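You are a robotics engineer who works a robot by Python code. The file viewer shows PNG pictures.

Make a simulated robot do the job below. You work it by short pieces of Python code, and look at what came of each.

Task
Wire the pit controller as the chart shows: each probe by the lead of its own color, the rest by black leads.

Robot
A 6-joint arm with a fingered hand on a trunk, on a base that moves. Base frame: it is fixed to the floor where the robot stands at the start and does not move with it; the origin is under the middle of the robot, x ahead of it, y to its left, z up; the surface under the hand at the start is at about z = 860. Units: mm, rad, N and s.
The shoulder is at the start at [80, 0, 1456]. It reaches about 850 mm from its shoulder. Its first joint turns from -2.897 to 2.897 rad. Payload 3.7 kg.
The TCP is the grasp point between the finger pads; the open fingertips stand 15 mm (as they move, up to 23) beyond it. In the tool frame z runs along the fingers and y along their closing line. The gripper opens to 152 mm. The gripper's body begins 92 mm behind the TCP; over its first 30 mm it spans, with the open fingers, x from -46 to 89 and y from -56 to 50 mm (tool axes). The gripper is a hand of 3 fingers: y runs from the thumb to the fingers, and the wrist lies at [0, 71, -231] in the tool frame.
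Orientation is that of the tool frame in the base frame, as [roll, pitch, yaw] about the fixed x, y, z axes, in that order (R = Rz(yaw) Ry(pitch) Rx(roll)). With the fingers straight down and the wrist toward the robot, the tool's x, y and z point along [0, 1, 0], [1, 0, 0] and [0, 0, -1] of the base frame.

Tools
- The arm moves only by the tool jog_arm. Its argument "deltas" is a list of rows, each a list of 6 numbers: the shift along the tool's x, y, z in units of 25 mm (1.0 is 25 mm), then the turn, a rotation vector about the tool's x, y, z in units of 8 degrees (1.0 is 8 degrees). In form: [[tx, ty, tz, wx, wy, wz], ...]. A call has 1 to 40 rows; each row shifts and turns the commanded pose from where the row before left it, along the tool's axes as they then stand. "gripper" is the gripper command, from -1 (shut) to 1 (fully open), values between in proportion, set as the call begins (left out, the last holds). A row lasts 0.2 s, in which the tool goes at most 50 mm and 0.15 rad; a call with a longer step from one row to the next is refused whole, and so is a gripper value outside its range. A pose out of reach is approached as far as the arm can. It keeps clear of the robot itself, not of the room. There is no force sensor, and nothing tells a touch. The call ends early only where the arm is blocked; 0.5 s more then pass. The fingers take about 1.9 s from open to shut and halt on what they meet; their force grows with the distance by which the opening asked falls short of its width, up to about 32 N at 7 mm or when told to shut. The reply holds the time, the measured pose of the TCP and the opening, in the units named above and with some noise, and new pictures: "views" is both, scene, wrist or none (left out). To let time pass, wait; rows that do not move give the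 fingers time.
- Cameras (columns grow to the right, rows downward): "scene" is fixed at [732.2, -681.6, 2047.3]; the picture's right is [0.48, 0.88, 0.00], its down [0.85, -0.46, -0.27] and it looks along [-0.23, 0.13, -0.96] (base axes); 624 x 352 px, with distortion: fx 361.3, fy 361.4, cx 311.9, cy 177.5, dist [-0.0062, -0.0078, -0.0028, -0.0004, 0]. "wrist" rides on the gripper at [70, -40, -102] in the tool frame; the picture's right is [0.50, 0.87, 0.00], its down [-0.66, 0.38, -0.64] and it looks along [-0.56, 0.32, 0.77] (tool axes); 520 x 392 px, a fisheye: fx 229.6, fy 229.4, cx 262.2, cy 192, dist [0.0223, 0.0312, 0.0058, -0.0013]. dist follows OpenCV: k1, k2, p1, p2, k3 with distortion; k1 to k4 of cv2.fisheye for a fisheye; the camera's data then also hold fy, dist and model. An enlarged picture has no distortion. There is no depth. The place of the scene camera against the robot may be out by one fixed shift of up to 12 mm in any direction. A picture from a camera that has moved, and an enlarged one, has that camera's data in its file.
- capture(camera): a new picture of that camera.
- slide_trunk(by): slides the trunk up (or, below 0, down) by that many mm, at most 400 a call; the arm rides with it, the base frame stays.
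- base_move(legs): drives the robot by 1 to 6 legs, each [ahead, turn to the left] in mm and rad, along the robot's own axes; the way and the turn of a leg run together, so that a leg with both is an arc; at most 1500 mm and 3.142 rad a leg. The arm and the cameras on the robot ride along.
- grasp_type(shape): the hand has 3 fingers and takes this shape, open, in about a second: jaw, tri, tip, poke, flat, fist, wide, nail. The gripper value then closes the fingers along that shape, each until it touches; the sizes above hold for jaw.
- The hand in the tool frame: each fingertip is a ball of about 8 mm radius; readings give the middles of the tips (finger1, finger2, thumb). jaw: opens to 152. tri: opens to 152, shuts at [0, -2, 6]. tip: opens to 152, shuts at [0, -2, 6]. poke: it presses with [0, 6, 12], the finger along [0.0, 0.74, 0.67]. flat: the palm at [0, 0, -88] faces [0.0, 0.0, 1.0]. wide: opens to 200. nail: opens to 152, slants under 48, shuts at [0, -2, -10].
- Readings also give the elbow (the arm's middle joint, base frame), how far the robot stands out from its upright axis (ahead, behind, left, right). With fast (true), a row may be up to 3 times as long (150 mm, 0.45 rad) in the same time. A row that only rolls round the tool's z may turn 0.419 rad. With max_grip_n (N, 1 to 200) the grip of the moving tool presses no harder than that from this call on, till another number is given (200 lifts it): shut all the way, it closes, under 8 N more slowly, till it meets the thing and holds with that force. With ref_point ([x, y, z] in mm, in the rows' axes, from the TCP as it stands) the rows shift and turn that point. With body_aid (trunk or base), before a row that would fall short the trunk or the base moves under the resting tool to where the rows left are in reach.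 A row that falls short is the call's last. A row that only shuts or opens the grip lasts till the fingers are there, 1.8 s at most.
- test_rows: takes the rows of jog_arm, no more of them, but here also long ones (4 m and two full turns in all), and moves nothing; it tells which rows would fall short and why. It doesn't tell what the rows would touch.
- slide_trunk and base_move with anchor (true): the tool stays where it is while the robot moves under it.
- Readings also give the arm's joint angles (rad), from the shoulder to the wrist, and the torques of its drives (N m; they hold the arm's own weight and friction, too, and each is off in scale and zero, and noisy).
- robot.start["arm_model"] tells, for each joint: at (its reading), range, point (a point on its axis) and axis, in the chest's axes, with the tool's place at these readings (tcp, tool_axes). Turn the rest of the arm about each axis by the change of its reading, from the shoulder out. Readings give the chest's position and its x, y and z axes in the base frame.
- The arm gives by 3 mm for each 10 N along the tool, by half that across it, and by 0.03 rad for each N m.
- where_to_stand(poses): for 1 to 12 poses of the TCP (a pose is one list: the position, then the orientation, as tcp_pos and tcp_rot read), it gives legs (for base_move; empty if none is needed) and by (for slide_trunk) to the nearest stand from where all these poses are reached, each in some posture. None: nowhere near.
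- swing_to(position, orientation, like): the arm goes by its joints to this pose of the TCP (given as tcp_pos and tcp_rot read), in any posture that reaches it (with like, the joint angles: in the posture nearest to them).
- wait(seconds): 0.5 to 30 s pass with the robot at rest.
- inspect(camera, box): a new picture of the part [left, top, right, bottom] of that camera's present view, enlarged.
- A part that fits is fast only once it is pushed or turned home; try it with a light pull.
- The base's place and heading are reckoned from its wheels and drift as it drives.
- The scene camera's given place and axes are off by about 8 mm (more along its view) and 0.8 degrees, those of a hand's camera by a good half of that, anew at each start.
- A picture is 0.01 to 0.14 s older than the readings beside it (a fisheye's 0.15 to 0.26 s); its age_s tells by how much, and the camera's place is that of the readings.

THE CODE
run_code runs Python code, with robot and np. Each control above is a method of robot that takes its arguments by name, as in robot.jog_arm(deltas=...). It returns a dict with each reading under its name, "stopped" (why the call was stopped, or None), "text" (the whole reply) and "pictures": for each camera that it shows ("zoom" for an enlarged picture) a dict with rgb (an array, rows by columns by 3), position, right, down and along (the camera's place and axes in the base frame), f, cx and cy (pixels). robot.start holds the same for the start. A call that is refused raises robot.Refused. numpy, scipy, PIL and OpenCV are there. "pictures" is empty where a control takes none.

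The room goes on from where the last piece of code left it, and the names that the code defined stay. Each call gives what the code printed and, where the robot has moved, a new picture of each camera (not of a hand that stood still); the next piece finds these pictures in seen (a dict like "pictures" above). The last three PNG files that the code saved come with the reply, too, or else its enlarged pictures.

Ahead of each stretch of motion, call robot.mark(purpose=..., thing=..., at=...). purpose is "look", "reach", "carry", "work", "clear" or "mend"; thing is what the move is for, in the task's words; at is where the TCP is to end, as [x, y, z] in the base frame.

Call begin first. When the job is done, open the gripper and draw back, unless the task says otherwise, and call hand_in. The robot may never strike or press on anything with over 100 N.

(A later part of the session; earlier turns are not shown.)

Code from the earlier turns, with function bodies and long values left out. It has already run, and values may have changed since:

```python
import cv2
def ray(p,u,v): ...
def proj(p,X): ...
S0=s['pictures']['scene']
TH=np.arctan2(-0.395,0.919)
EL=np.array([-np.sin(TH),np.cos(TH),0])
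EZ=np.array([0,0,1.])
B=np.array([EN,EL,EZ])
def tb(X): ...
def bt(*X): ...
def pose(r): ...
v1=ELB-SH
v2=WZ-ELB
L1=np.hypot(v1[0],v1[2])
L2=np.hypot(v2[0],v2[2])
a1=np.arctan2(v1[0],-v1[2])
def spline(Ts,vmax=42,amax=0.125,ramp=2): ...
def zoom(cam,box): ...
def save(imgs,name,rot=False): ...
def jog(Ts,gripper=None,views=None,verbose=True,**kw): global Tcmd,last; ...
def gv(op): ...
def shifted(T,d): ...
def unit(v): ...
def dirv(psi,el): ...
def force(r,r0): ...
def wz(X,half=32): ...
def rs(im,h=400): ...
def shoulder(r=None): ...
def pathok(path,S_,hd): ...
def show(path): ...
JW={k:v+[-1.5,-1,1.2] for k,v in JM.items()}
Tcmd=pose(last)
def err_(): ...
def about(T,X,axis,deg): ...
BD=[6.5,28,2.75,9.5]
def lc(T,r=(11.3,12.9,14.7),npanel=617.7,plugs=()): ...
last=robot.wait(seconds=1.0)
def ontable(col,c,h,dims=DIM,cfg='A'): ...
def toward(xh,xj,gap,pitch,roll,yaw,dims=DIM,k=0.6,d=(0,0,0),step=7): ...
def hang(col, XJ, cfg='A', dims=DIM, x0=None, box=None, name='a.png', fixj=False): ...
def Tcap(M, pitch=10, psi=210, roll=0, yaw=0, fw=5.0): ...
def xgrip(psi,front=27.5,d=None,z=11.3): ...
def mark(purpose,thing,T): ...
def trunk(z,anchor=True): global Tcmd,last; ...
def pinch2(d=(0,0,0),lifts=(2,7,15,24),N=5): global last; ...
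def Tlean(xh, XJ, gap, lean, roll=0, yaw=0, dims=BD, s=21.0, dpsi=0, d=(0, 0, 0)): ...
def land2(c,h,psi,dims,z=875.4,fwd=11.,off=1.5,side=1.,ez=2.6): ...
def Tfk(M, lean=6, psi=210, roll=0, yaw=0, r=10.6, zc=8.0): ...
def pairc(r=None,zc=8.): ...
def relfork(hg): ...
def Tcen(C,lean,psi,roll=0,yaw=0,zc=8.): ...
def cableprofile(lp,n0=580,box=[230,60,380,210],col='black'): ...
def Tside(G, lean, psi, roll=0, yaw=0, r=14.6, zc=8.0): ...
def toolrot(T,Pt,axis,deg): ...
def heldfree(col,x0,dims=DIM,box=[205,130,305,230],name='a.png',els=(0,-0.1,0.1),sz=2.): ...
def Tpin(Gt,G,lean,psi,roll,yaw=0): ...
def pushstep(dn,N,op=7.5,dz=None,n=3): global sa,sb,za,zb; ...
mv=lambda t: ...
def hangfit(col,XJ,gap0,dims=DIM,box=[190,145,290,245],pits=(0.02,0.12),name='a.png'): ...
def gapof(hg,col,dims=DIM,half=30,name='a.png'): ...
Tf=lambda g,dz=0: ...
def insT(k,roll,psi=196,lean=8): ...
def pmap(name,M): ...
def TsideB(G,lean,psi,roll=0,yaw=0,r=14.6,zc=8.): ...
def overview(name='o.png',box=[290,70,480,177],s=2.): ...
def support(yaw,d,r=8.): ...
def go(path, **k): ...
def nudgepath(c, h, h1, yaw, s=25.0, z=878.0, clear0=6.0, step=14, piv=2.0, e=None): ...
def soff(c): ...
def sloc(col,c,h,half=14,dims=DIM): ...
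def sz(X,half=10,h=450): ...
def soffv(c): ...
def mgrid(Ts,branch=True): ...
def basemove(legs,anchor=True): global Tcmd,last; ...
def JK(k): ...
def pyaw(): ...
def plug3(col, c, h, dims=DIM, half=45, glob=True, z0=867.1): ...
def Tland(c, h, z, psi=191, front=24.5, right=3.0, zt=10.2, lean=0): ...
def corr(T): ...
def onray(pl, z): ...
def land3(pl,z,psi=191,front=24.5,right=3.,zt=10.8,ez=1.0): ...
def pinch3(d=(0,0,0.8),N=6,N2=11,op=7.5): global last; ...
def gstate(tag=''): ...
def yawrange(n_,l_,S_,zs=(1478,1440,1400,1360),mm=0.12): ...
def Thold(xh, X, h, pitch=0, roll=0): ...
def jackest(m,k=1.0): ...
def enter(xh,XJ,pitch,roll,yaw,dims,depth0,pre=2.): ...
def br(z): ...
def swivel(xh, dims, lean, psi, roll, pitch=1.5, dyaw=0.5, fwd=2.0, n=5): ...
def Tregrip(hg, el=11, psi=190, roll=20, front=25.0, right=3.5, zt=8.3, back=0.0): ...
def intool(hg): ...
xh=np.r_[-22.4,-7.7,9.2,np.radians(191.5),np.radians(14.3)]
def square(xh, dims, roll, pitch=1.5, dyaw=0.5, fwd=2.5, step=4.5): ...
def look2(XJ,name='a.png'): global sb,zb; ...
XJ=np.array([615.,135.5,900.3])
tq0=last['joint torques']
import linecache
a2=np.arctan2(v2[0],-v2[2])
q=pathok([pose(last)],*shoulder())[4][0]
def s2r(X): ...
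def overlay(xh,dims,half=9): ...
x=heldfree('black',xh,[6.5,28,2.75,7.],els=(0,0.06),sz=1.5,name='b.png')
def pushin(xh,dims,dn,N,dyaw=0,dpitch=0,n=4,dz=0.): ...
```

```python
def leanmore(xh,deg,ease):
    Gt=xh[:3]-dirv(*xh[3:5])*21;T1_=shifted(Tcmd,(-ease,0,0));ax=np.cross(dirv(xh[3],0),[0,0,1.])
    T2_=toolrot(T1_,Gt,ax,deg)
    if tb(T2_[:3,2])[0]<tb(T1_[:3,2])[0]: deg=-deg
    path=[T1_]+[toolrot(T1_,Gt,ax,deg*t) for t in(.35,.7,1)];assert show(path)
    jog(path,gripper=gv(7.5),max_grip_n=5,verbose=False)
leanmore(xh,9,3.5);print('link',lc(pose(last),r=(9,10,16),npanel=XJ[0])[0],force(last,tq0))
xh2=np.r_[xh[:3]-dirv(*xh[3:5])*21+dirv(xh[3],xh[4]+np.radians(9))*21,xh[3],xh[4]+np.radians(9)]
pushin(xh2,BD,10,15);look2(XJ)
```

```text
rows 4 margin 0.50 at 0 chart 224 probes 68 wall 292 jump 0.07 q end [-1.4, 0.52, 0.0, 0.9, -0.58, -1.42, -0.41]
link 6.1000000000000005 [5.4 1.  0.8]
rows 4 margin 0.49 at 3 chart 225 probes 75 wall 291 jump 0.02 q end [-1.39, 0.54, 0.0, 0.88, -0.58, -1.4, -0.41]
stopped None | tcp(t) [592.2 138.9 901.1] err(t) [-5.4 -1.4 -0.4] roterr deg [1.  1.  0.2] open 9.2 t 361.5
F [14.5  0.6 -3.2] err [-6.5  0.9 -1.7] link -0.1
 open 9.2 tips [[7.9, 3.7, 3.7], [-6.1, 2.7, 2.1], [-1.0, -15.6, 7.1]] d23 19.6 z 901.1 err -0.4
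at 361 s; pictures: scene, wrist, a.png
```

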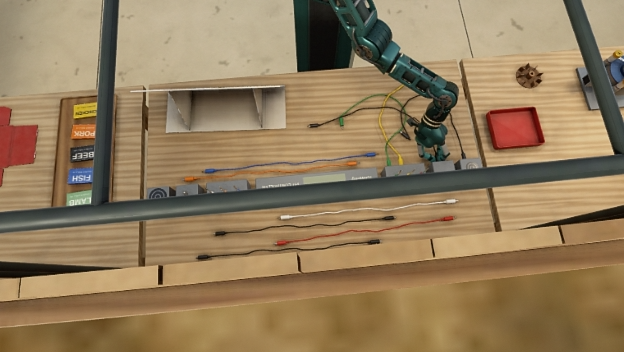

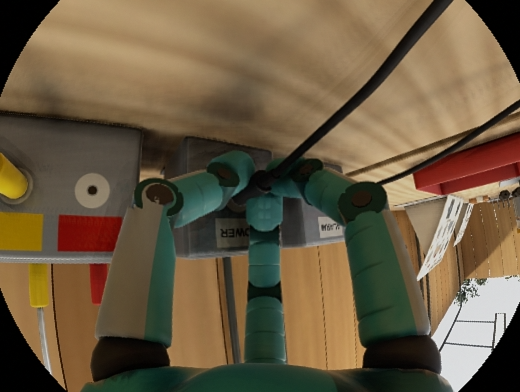

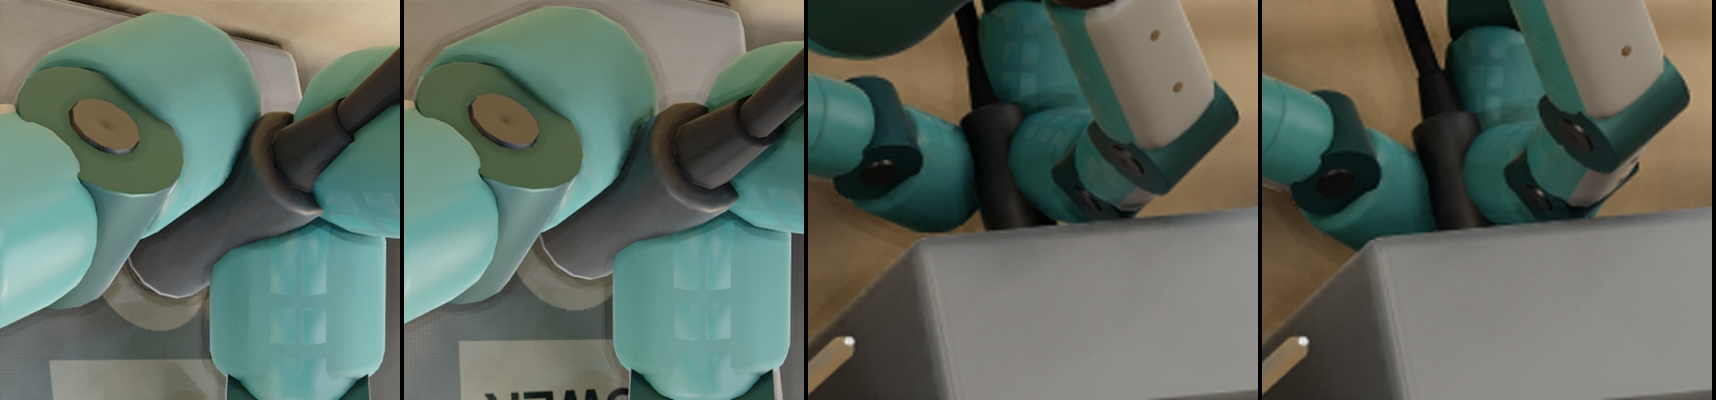

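```python
print(XJ, tb(pose(last)[:3,3]), err_())
```

```text
[615.  135.5 900.3] [592.2 138.9 901.1] [-5.4 -1.4 -0.4]
at 361 s; pictures: none, as the robot has not moved
```

```python
print({k:JK(k).round(1).tolist() for k in JW})
```

```text
{'A': [619.8, -110.2, 899.8], 'P': [620.8, -147.3, 899.8], 'j1': [621.8, -184.3, 899.8], 'j2': [622.8, -221.4, 899.8], 'j3': [623.8, -258.5, 899.8], 'j4': [624.8, -295.5, 899.8], 'j5': [625.7, -332.6, 899.8], 'j6': [626.7, -369.7, 899.8], 'D': [627.7, -406.7, 899.8], 'F': [628.7, -443.8, 899.8], 'red': [615.6, 48.9, 899.8], 'yellow': [616.7, 8.8, 899.8], 'green': [617.7, -31.3, 899.8], 'blue': [630.8, -522.0, 899.8], 'orange': [631.9, -562.1, 899.8], 'white': [632.9, -602.2, 899.8], 'Abox': [610.9, 224.8, 899.8], 'Pbox': [613.3, 134.3, 899.8], 'Dbox': [635.2, -688.2, 899.8], 'Fbox': [637.6, -778.6, 899.8]}
at 361 s; pictures: none, as the robot has not moved
```

```python
T1=shifted(Tcmd,(-6.0,-0.3,0));T2=shifted(T1,(-14,0,1.5))
mark('clear','black lead plug in POWER box',T2)
jog([shifted(Tcmd,(-3.5,0,0)),T1],gripper=gv(7.5),verbose=False)
jog([T1.copy(),shifted(T1,(-1,0,0)),shifted(T1,(-5,0,0.5)),shifted(T1,(-11,0,1)),T2],gripper=gv(23),max_grip_n=15)
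hg=hangfit('black',XJ,2.5,BD,pits=(0.0,0.06));relfork(hg)
g=gapof(hg,'black',BD,name='b.png')
save([sz(XJ+[-15,0,5],10,400)],'c.png')
```

```text
stopped None | tcp(t) [579.  137.8 902.3] err(t) [ 1.4 -2.2 -0.7] roterr deg [ 1.2  0.5 -0.2] open 23.7 t 364.8
hole [615.  135.1 898.8] gap 0.8 yaw 3.6 pitch 2.4 rear [586.3 133.3 897.6] (25, 0.04)
pair vs rear face: axial 4.8 left 2.9 up 0.4 pair [590.9 136.4 898.2]
black gap by ring 1.4
at 365 s; pictures: scene, wrist, a.png, b.png, c.png
```

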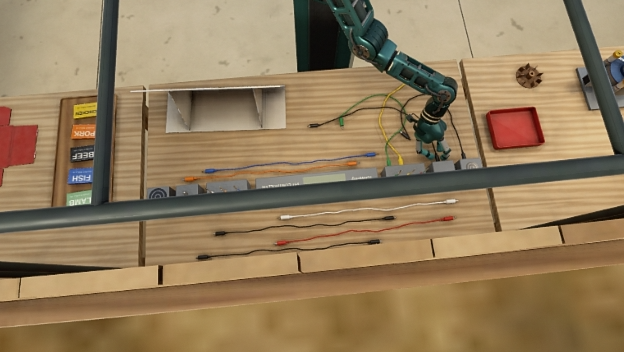

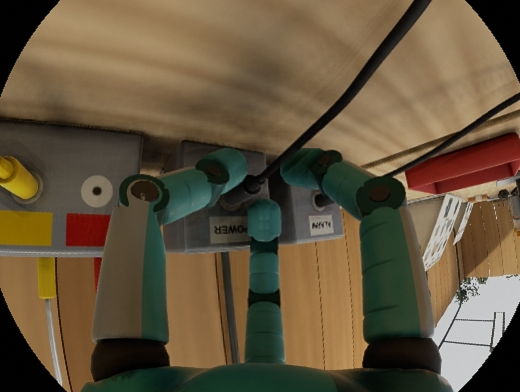

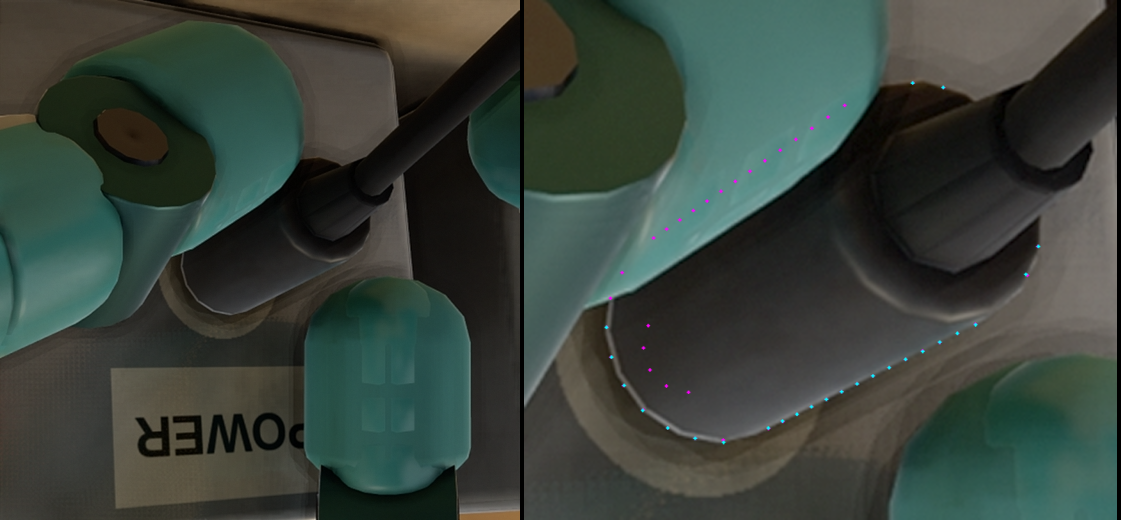

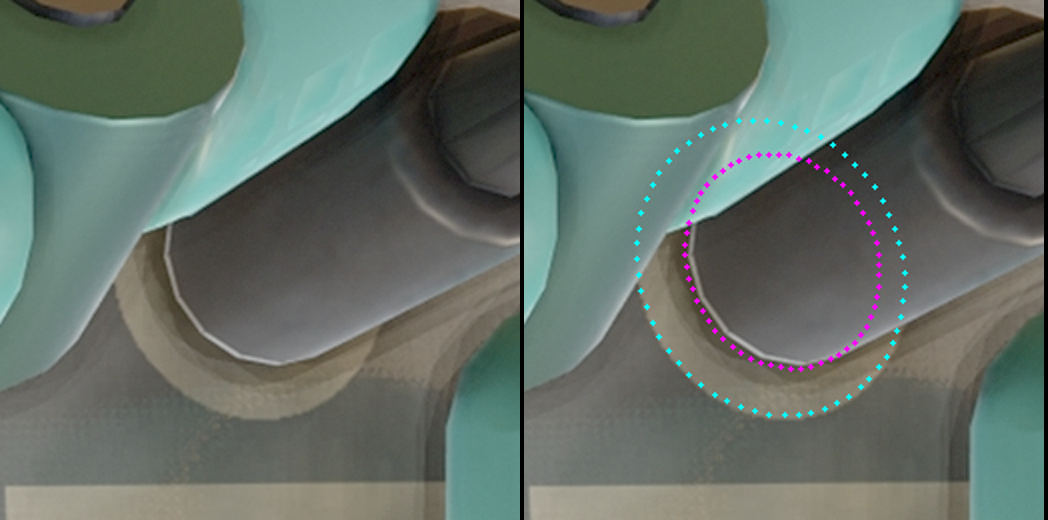

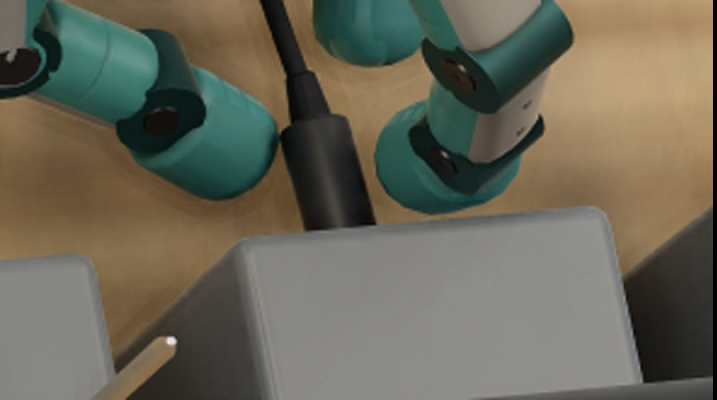

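```python
rear=hg['rear'].copy();rear[1]+=0.4;e=err_()
def Tf(g,rear=rear,e=e,lean=12,psi=207,roll=10,yaw=0): return shifted(Tfk(rear+[-7-g,0,0.3],lean,psi,roll,yaw,r=12.3),-e)
Ta=Tf(7)
path=spline([Tcmd,shifted(Tcmd,(-10,-1,0)),Ta],vmax=12,amax=0.11,ramp=1);print(show(path))
print([lc(T,r=(19.5,19.5,19.5),npanel=XJ[0])[0] for T in path],lc(Tf(-3),r=(12.3,12.3,12.3),npanel=XJ[0]))
mark('work','black lead plug in POWER box',Tf(-1))
jog(path)
jog([Tcmd.copy()],gripper=gv(9),max_grip_n=15)
relfork(hg);gstate()
save([zoom('wrist',[205,150,305,250])['rgb'],sz(XJ+[-25,0,5],10,520)],'a.png')
```

```text
rows 7 margin 0.17 at 6 chart 220 probes 90 wall 311 jump 0.13 q end [-1.44, 0.75, 0.0, 0.55, -0.66, -1.5, -0.8]
True
[np.float64(15.3), np.float64(20.400000000000002), np.float64(21.1), np.float64(21.6), np.float64(21.900000000000002), np.float64(22.2), np.float64(22.2)] [15.3 28.8]
stopped None | tcp(t) [564.1 134.  906.3] err(t) [ 0.9 -1.1  1.1] roterr deg [ 1.   0.4 -0.2] open 23.7 t 366.7
stopped None | tcp(t) [564.4 133.9 906.2] err(t) [ 1.2 -1.2  1. ] roterr deg [ 1.1  0.4 -0.3] open 10.3 t 367.8
pair vs rear face: axial -13.8 left 2.4 up 2.7 pair [572.3 134.7 899.7]
 open 10.3 tips [[8.0, 3.3, 4.3], [-5.8, 3.0, 3.2], [-0.4, -10.2, 4.5]] d23 14.3 z 906.2 err 1.0
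at 368 s; pictures: scene, wrist, a.png
```

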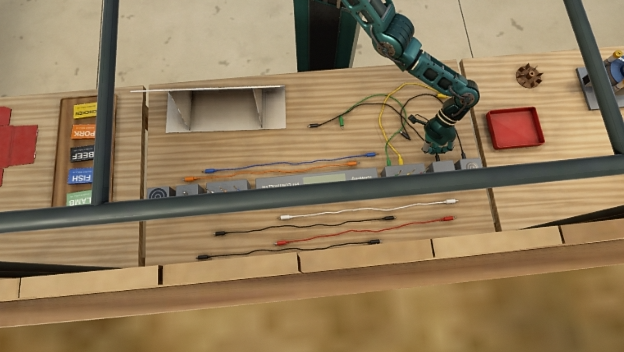

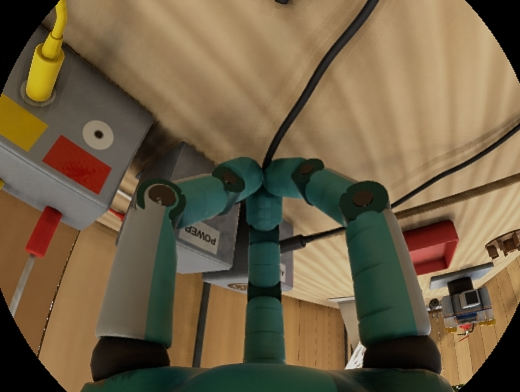

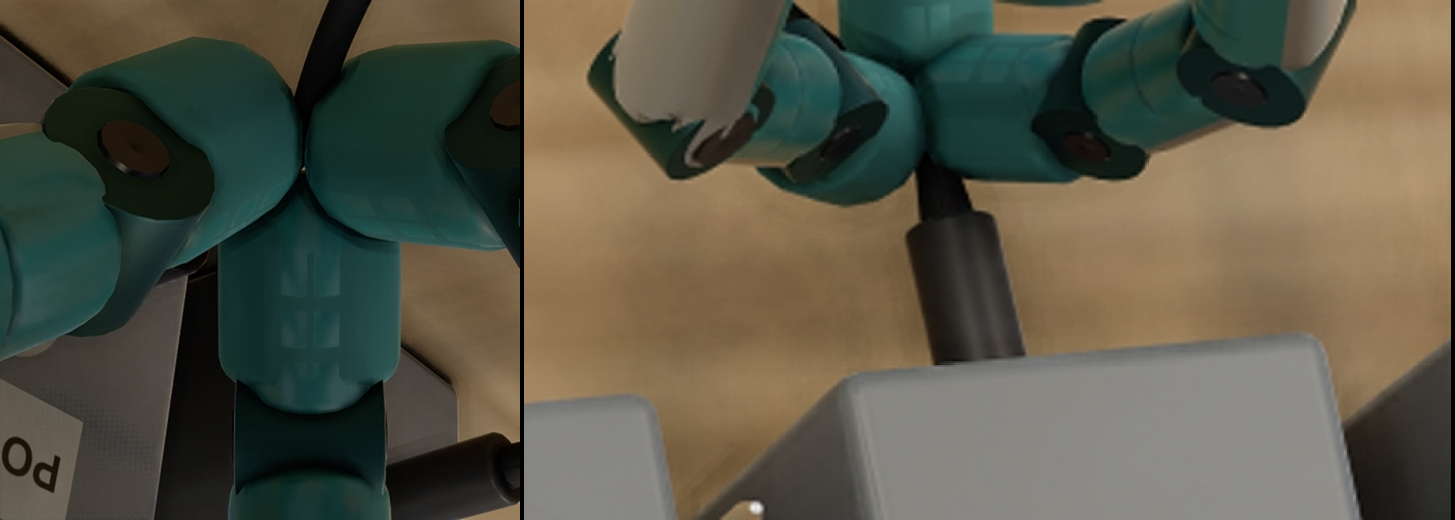

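```python
tq0=last['joint torques'];e0=err_()
d=np.array([0,-1.5,-2.3])
path=[shifted(Tf(g),d) for g in (3,0,-3,-6,-9,-11,-11)]
jog(path,gripper=gv(9),max_grip_n=15)
print('F',force(last,tq0),'err',err_()-e0);relfork(hg);gstate()
save([sz(XJ+[-25,0,5],10,520)],'a.png')
```

```text
stopped None | tcp(t) [573.9 133.7 904.9] err(t) [-7.4  0.1  2. ] roterr deg [0.8 1.  0.1] open 5.7 t 369.6
F [14.6 -2.  -3.9] err [-8.6  1.3  1. ]
pair vs rear face: axial -5.7 left 1.8 up 0.7 pair [580.5 134.7 898.1]
 open 5.7 tips [[11.6, 6.4, 6.6], [-5.5, 3.9, 3.7], [-0.4, -11.5, 6.1]] d23 16.4 z 904.9 err 2.0
at 370 s; pictures: scene, wrist, a.png
```

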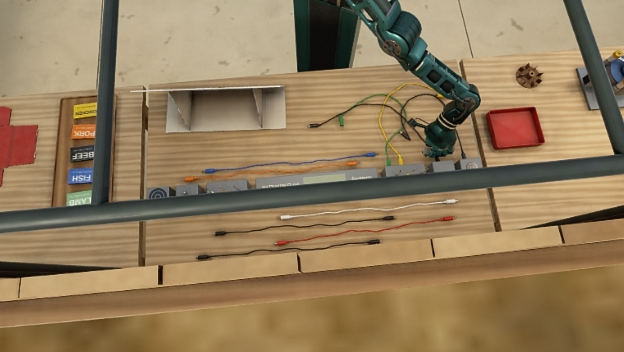

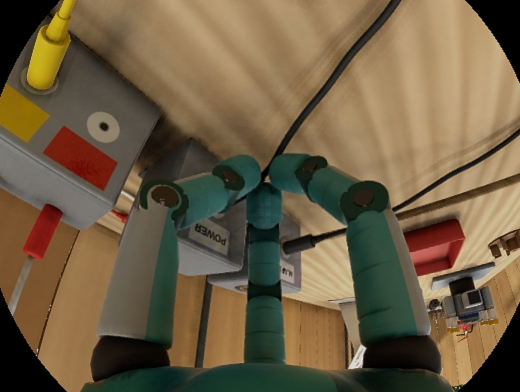

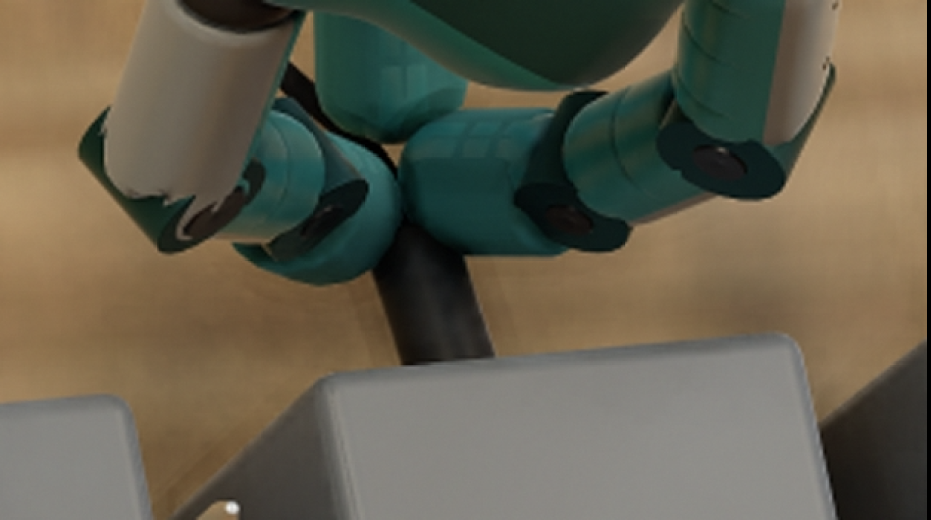

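```python
jog([shifted(Tf(-14),d)]*2,gripper=gv(9),max_grip_n=15)
print('F',force(last,tq0),'err',err_()-e0);relfork(hg)
Tb=shifted(Tf(14),(0,-8,14))
mark('clear','black lead plug in POWER box',Tb)
jog([shifted(Tf(-8),d),shifted(Tf(-1),d)],gripper=gv(9),verbose=False)
jog([shifted(Tf(2),d),shifted(Tf(5),d),shifted(Tf(9),(0,-3,2)),shifted(Tf(12),(0,-6,9)),Tb],gripper=gv(38))
hg=hangfit('black',XJ,0.5,BD,pits=(0.0,0.04),box=[185,170,285,270])
g=gapof(hg,'black',BD,name='b.png')
save([sz(XJ+[-15,0,5],10,400),sz(JK('Abox')+[-15,0,5],10,400)],'c.png')
```

```text
stopped None | tcp(t) [574.  133.7 904.8] err(t) [-10.2   0.2   1.9] roterr deg [0.6 1.  0.2] open 5.7 t 370.3
F [18.2 -2.2 -4.5] err [-11.4   1.4   0.9]
pair vs rear face: axial -5.5 left 1.8 up 0.6 pair [580.7 134.7 898. ]
stopped None | tcp(t) [555.5 125.2 919.4] err(t) [-0.7 -1.8  0.2] roterr deg [ 1.   0.5 -0.1] open 36.6 t 372.8
hole [615.9 138.2 897.6] gap -1.1 yaw -0.2 pitch 9.0 rear [589.4 138.3 893.3] (31, 0.3)
black gap by ring 1.4
at 373 s; pictures: scene, wrist, a.png, b.png, c.png
```

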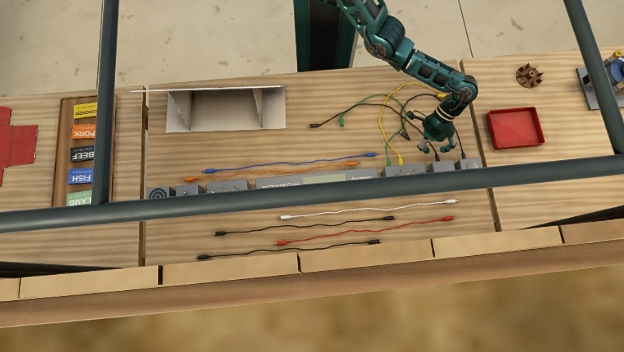

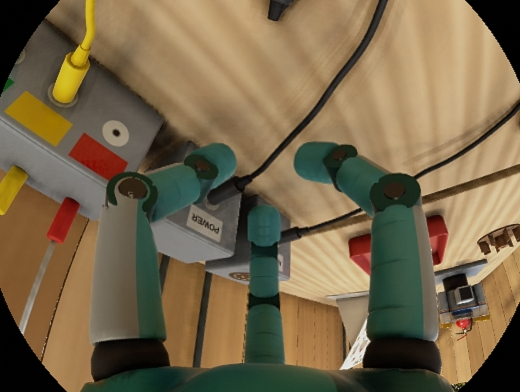

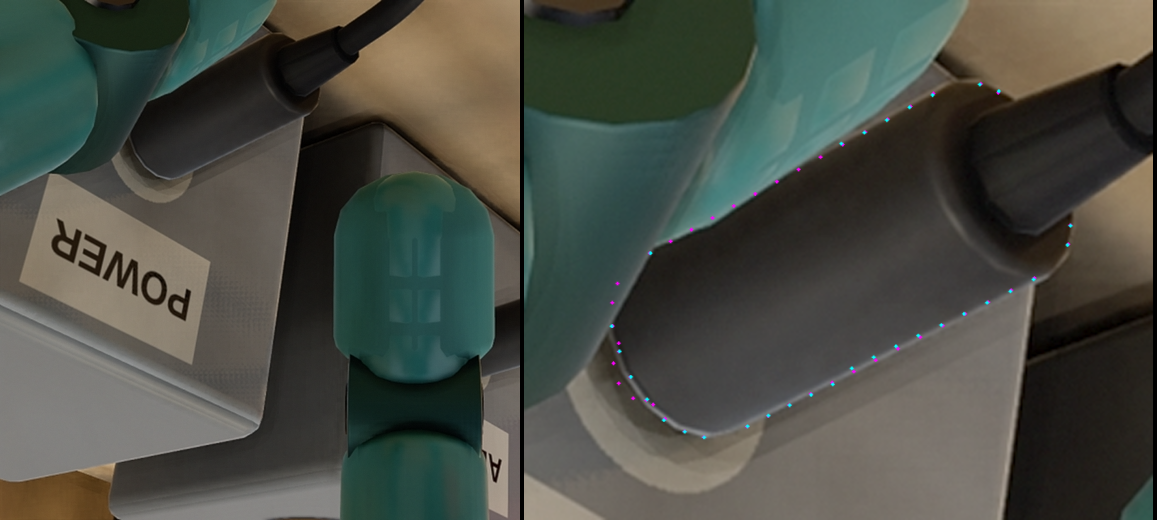

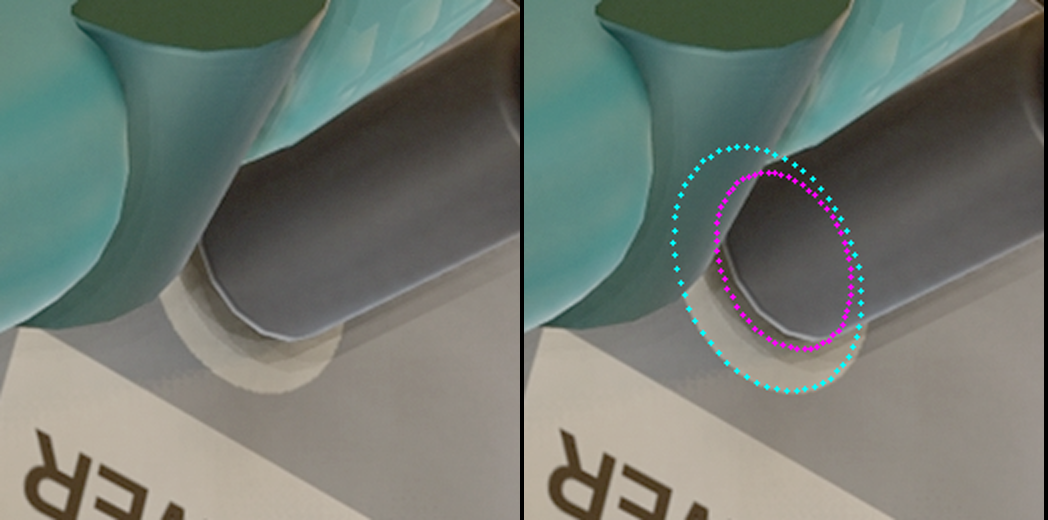

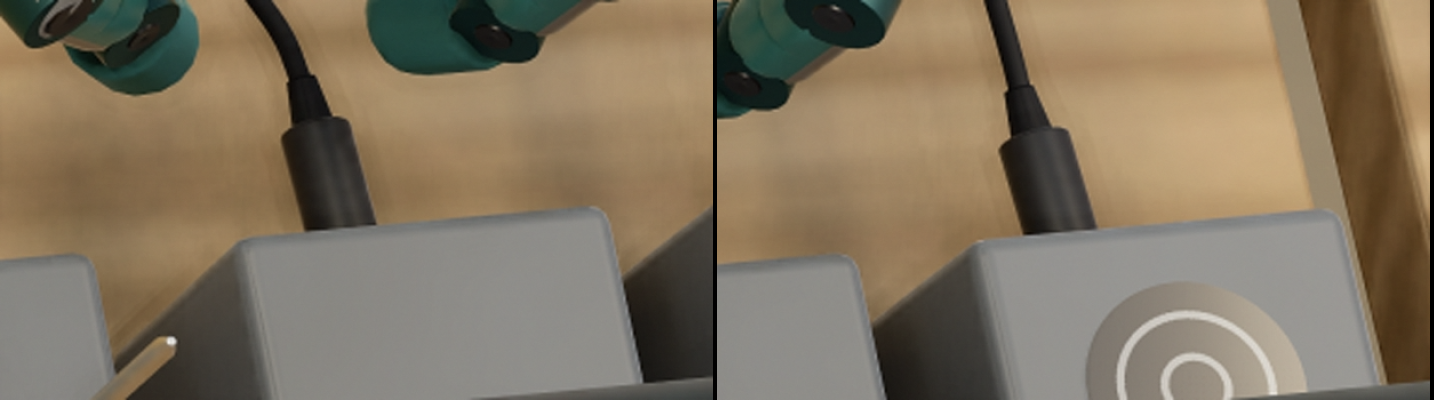

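```python
ims=[]
def topview(k,half=22,s=14):
    # rectified view at the plug's height, panel-aligned
    X=JK(k)+[-14,0,0];u,v=proj(S0,bt(s2r(X)[0]))[0];z=zoom('scene',[u-11,v-11,u+11,v+11])
    g=np.arange(-half,half,1./s);N_,L_=np.meshgrid(g,g,indexing='ij');ya=np.radians(pyaw())
    P=X+N_[...,None]*dirv(ya,0)+L_[...,None]*dirv(ya+np.pi/2,0)
    uv=proj(z,bt(s2r(P.reshape(-1,3)))).reshape(len(g),len(g),2).astype(np.float32)
    return cv2.remap(z['rgb'],uv[...,0],uv[...,1],cv2.INTER_CUBIC)
for k in ['green','yellow','Pbox','Abox']:
    im=topview(k,s=11).copy()
    for y in range(0,im.shape[0],55): cv2.line(im,(0,y),(12,y),(255,0,255),1)
    ims.append(im)
save(ims,'a.png')
save([rs(br(wz(JK(k)+[-8,0,0],22)),480) for k in ['yellow','Pbox','Abox']],'b.png')
```

```text
at 373 s; pictures: a.png, b.png
```

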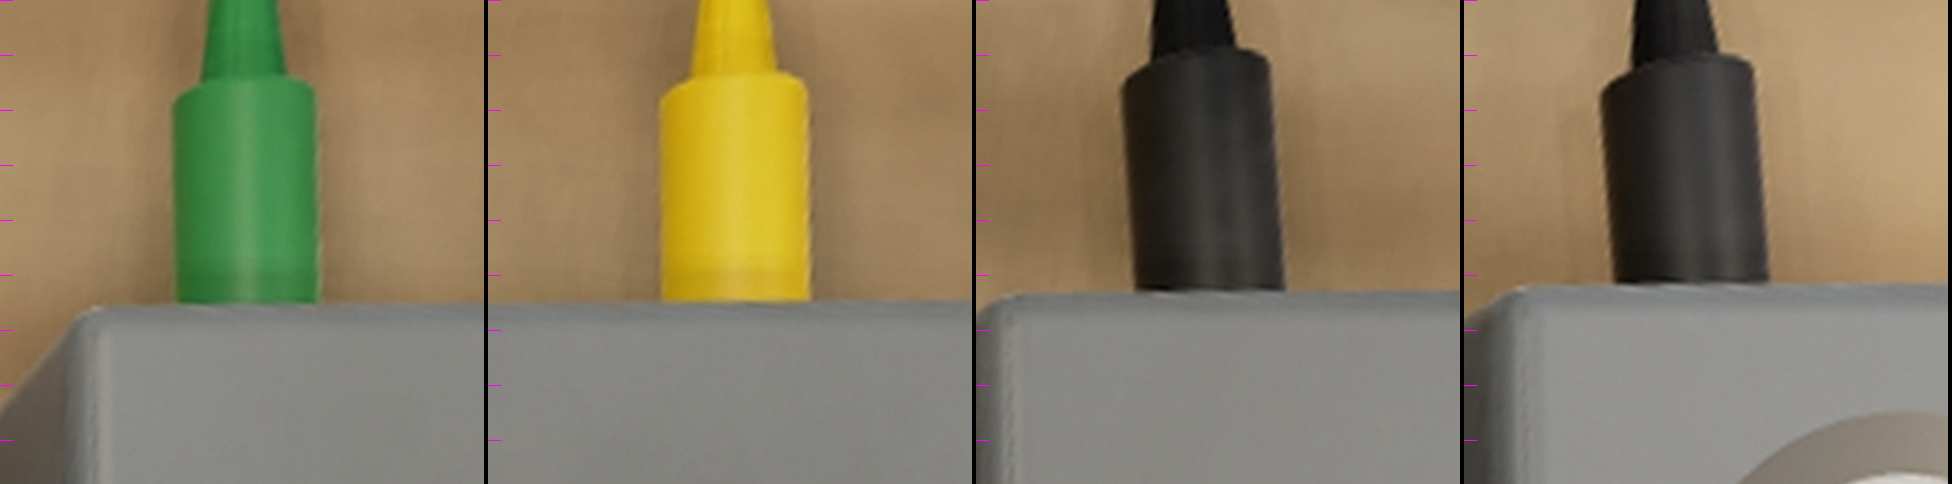

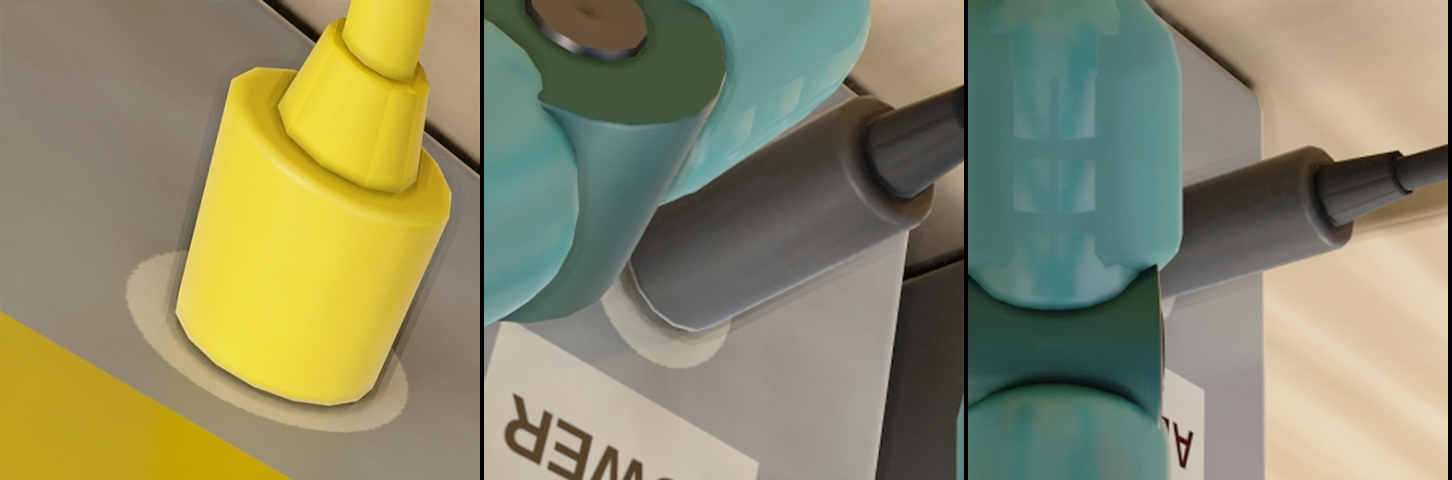

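```python
mark('mend','black lead plug in POWER box',Tf(-1))
d=np.array([0,0.2,-0.3])
path=spline([Tcmd,shifted(Tf(10),(0,-2,4)),shifted(Tf(7),d)],vmax=9,ramp=1)
jog(path,gripper=gv(20))
jog([Tcmd.copy(),shifted(Tf(5.5),d)],gripper=gv(9),max_grip_n=20)
tq0=last['joint torques'];e0=err_();hg0=dict(rear=rear,a=dirv(np.radians(pyaw()),0));relfork(hg0)
d2=np.array([0,0.9,0.7])
jog([shifted(Tf(2),d),shifted(Tf(-2),d),shifted(Tf(-7),d2),shifted(Tf(-11),d2),shifted(Tf(-14),d2),shifted(Tf(-14),d2)],gripper=gv(9))
print('F',force(last,tq0),'err',err_()-e0);relfork(hg0);gstate()
save([topview('Pbox',s=11)],'a.png')
```

```text
stopped None | tcp(t) [563.1 133.5 905.6] err(t) [-0.1 -1.7  0.7] roterr deg [ 1.   0.4 -0.1] open 19.6 t 374.0
stopped None | tcp(t) [565.4 133.5 906. ] err(t) [ 0.7 -1.7  1.1] roterr deg [ 1.   0.4 -0.1] open 7.3 t 375.5
pair vs rear face: axial -13.7 left 1.2 up 1.7 pair [572.5 134.5 899.4]
stopped None | tcp(t) [575.1 135.6 905.9] err(t) [-9.1 -0.3  0. ] roterr deg [0.6 1.2 0.3] open 6.1 t 377.1
F [16.4 -0.7 -3.6] err [-9.8  1.4 -1.1]
pair vs rear face: axial -4.4 left 3.1 up 1.5 pair [581.8 136.6 899.1]
 open 6.1 tips [[11.9, 8.1, 6.9], [-7.0, 4.1, 3.3], [-0.5, -9.5, 6.3]] d23 15.4 z 905.9 err 0.0
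at 377 s; pictures: scene, wrist, a.png
```

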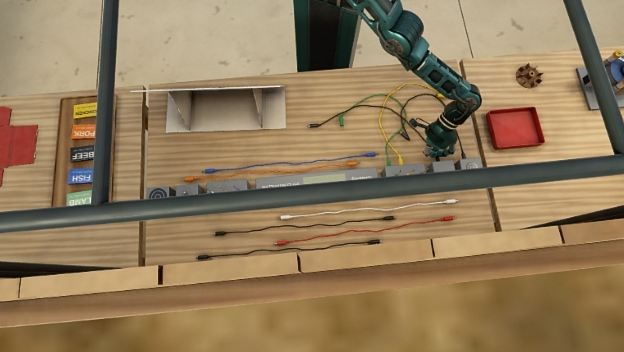

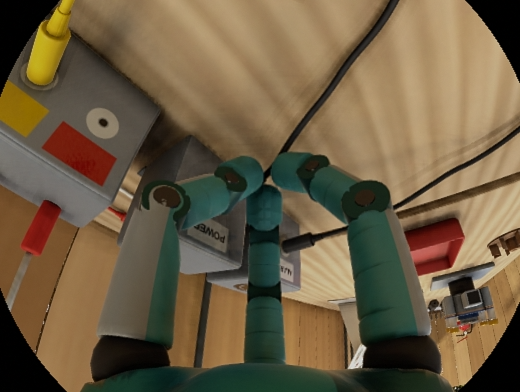

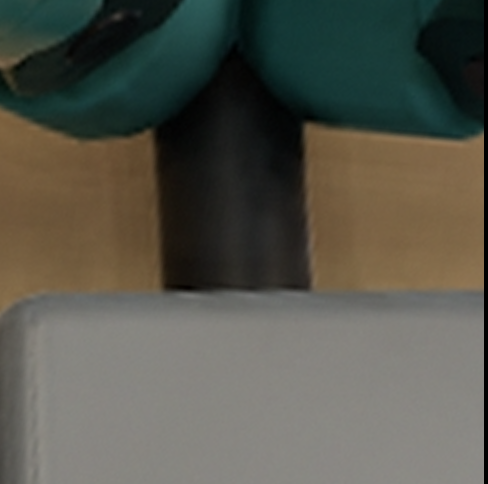

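```python
d3=np.array([0,2.0,1.2])
jog([shifted(Tf(-17),d3),shifted(Tf(-20),d3),shifted(Tf(-20),d3)],gripper=gv(9))
print('F',force(last,tq0),'err',err_()-e0);relfork(hg0);gstate()
save([topview('Pbox',s=11)],'a.png')
```

```text
stopped None | tcp(t) [577.  134.9 906. ] err(t) [-13.2  -2.1  -0.4] roterr deg [0.5 1.5 0.4] open 6.4 t 377.7
F [23.6 -0.3 -5.1] err [-13.9  -0.4  -1.5]
pair vs rear face: axial -2.5 left 2.3 up 1.6 pair [583.8 135.9 899.2]
 open 6.4 tips [[11.9, 8.1, 6.9], [-7.0, 4.1, 3.3], [-0.5, -9.5, 6.3]] d23 15.4 z 906.0 err -0.4
at 378 s; pictures: scene, wrist, a.png
```

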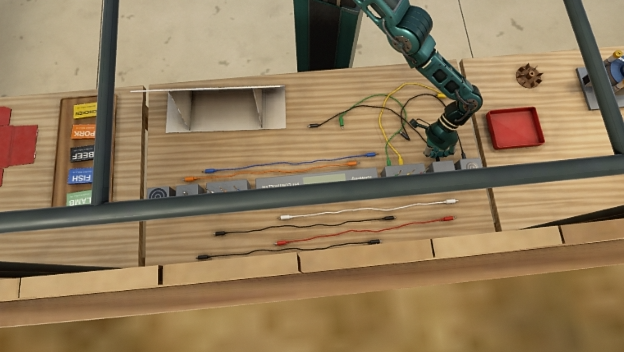

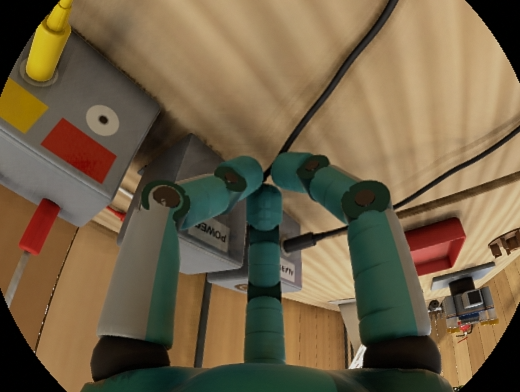

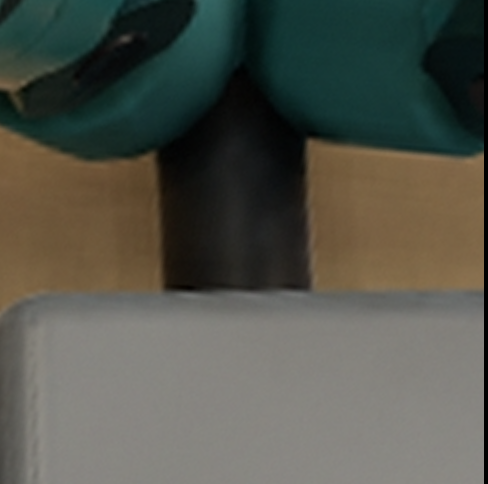

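```python
jog([shifted(Tf(-23),d3),shifted(Tf(-23),d3)],gripper=gv(9))
print('F',force(last,tq0),'err',err_()-e0);relfork(hg0);gstate()
save([topview('Pbox',s=11)],'a.png')
```

```text
stopped None | tcp(t) [577.1 134.9 906.3] err(t) [-16.1  -2.2  -0.1] roterr deg [0.5 1.6 0.5] open 6.4 t 378.3
F [25.6 -0.8 -3. ] err [-16.8  -0.5  -1.2]
pair vs rear face: axial -2.3 left 2.3 up 1.8 pair [583.9 135.9 899.5]
 open 6.4 tips [[11.9, 8.1, 6.9], [-7.0, 4.1, 3.3], [-0.5, -9.5, 6.3]] d23 15.4 z 906.3 err -0.1
at 378 s; pictures: scene, wrist, a.png
```

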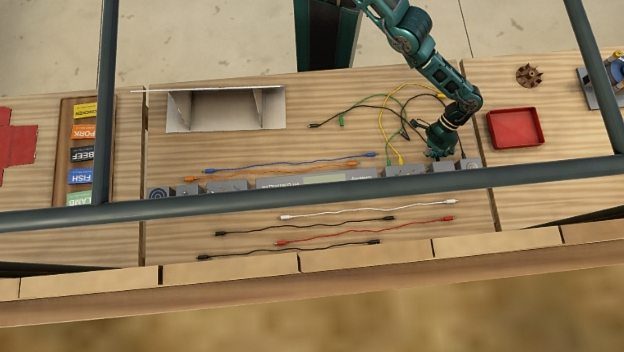

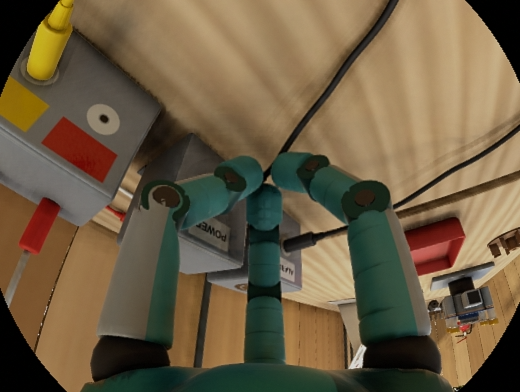

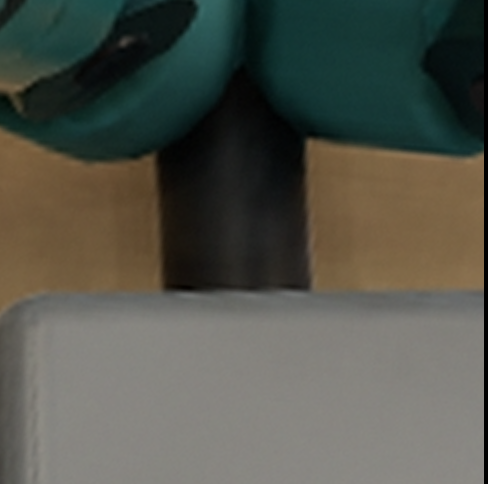

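```python
Tb=shifted(Tf(16),(0,6,18))
mark('clear','black lead plug in POWER box',Tb)
jog([shifted(Tf(-15),d3),shifted(Tf(-8),d2),shifted(Tf(-3),d2)],gripper=gv(9),verbose=False)
jog([shifted(Tf(0),d2),shifted(Tf(4),d2),shifted(Tf(9),(0,1,2)),shifted(Tf(14),(0,2,10)),Tb],gripper=gv(30))
ims=[]
for k in ['yellow','Pbox','Abox']:
    im=topview(k,s=11).copy();ims.append(im)
save(ims,'a.png')
save([rs(br(wz(JK(k)+[-8,0,0],22)),480) for k in ['Pbox','Abox']],'b.png')
```

```text
stopped None | tcp(t) [554.4 140.  924.7] err(t) [ 0.2 -1.1  1.5] roterr deg [ 0.7  0.6 -0.2] open 30.2 t 380.7
at 381 s; pictures: scene, wrist, a.png, b.png
```

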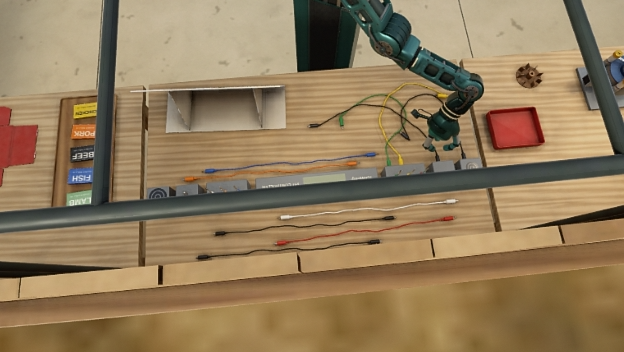

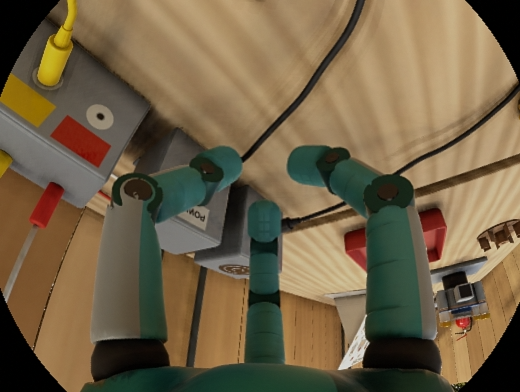

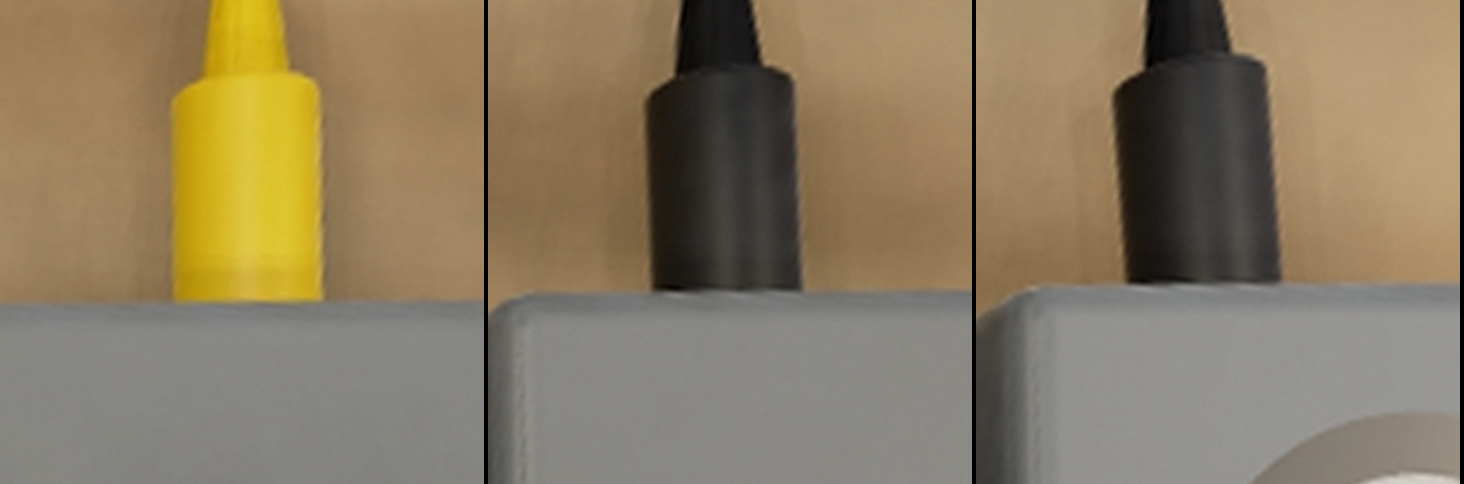

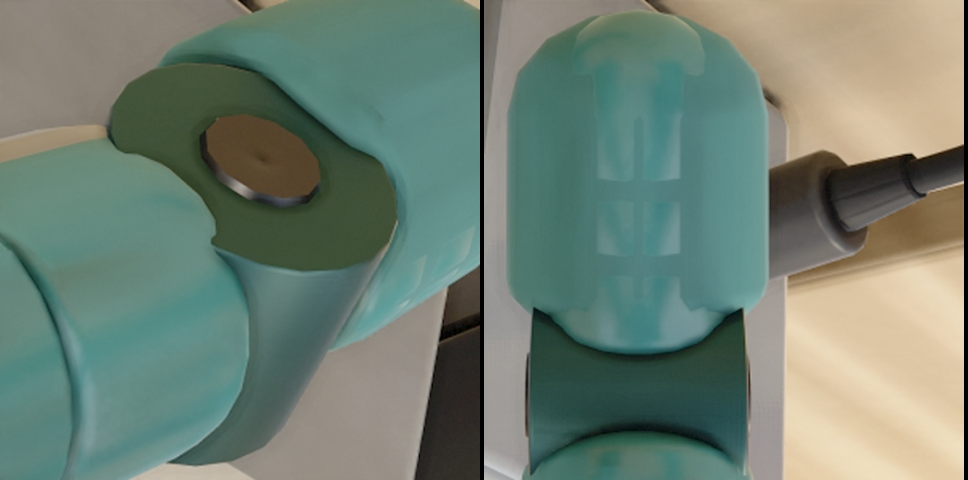

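```python
S_,hd=shoulder();print(S_,hd)
XA=JK('Abox')+(XJ-JK('Pbox'));rearA=XA+[-28.7,-0.8,-2.5];print(rearA)
for lean,psi,roll in [(12,207,10),(12,207,20),(18,207,20),(20,207,28),(16,200,20),(25,207,10),(12,215,20),(20,215,20)]:
    P_=[Tfk(rearA+[-7-g,0,0.3],lean,psi,roll,0,r=12.3) for g in(8,0,-10,-20)]
    m,cc,cp,cw,q,j=pathok(P_,S_,hd);print(lean,psi,roll,m.round(2),q[-1].round(2))
overview('o.png',box=[290,70,490,177],s=2.)
```

```text
[ 216.  -263.  1458.7] -24.521507553482895
[583.9 225.2 897.8]
12 207 10 [-9. -9. -9. -9.] [-1.5  1.   0.   0.2 -0.7 -1.4 -0.7]
12 207 20 [-9. -9. -9. -9.] [-1.4  0.9  0.   0.2 -0.6 -1.3 -0.7]
18 207 20 [-9. -9. -9. -9.] [-1.5  0.9  0.   0.2 -0.7 -1.3 -0.5]
20 207 28 [-9. -9. -9. -9.] [-1.5  0.9  0.   0.2 -0.7 -1.1 -0.4]
16 200 20 [-9. -9. -9. -9.] [-1.5  0.9  0.   0.2 -0.6 -1.3 -0.5]
25 207 10 [-9. -9. -9. -9.] [-1.6  0.9  0.   0.2 -0.8 -1.4 -0.5]
12 215 20 [-9. -9. -9. -9.] [-1.4  0.9  0.   0.2 -0.7 -1.2 -0.7]
20 215 20 [-9. -9. -9. -9.] [-1.5  0.9  0.   0.2 -0.8 -1.2 -0.6]
at 381 s; pictures: o.png
```

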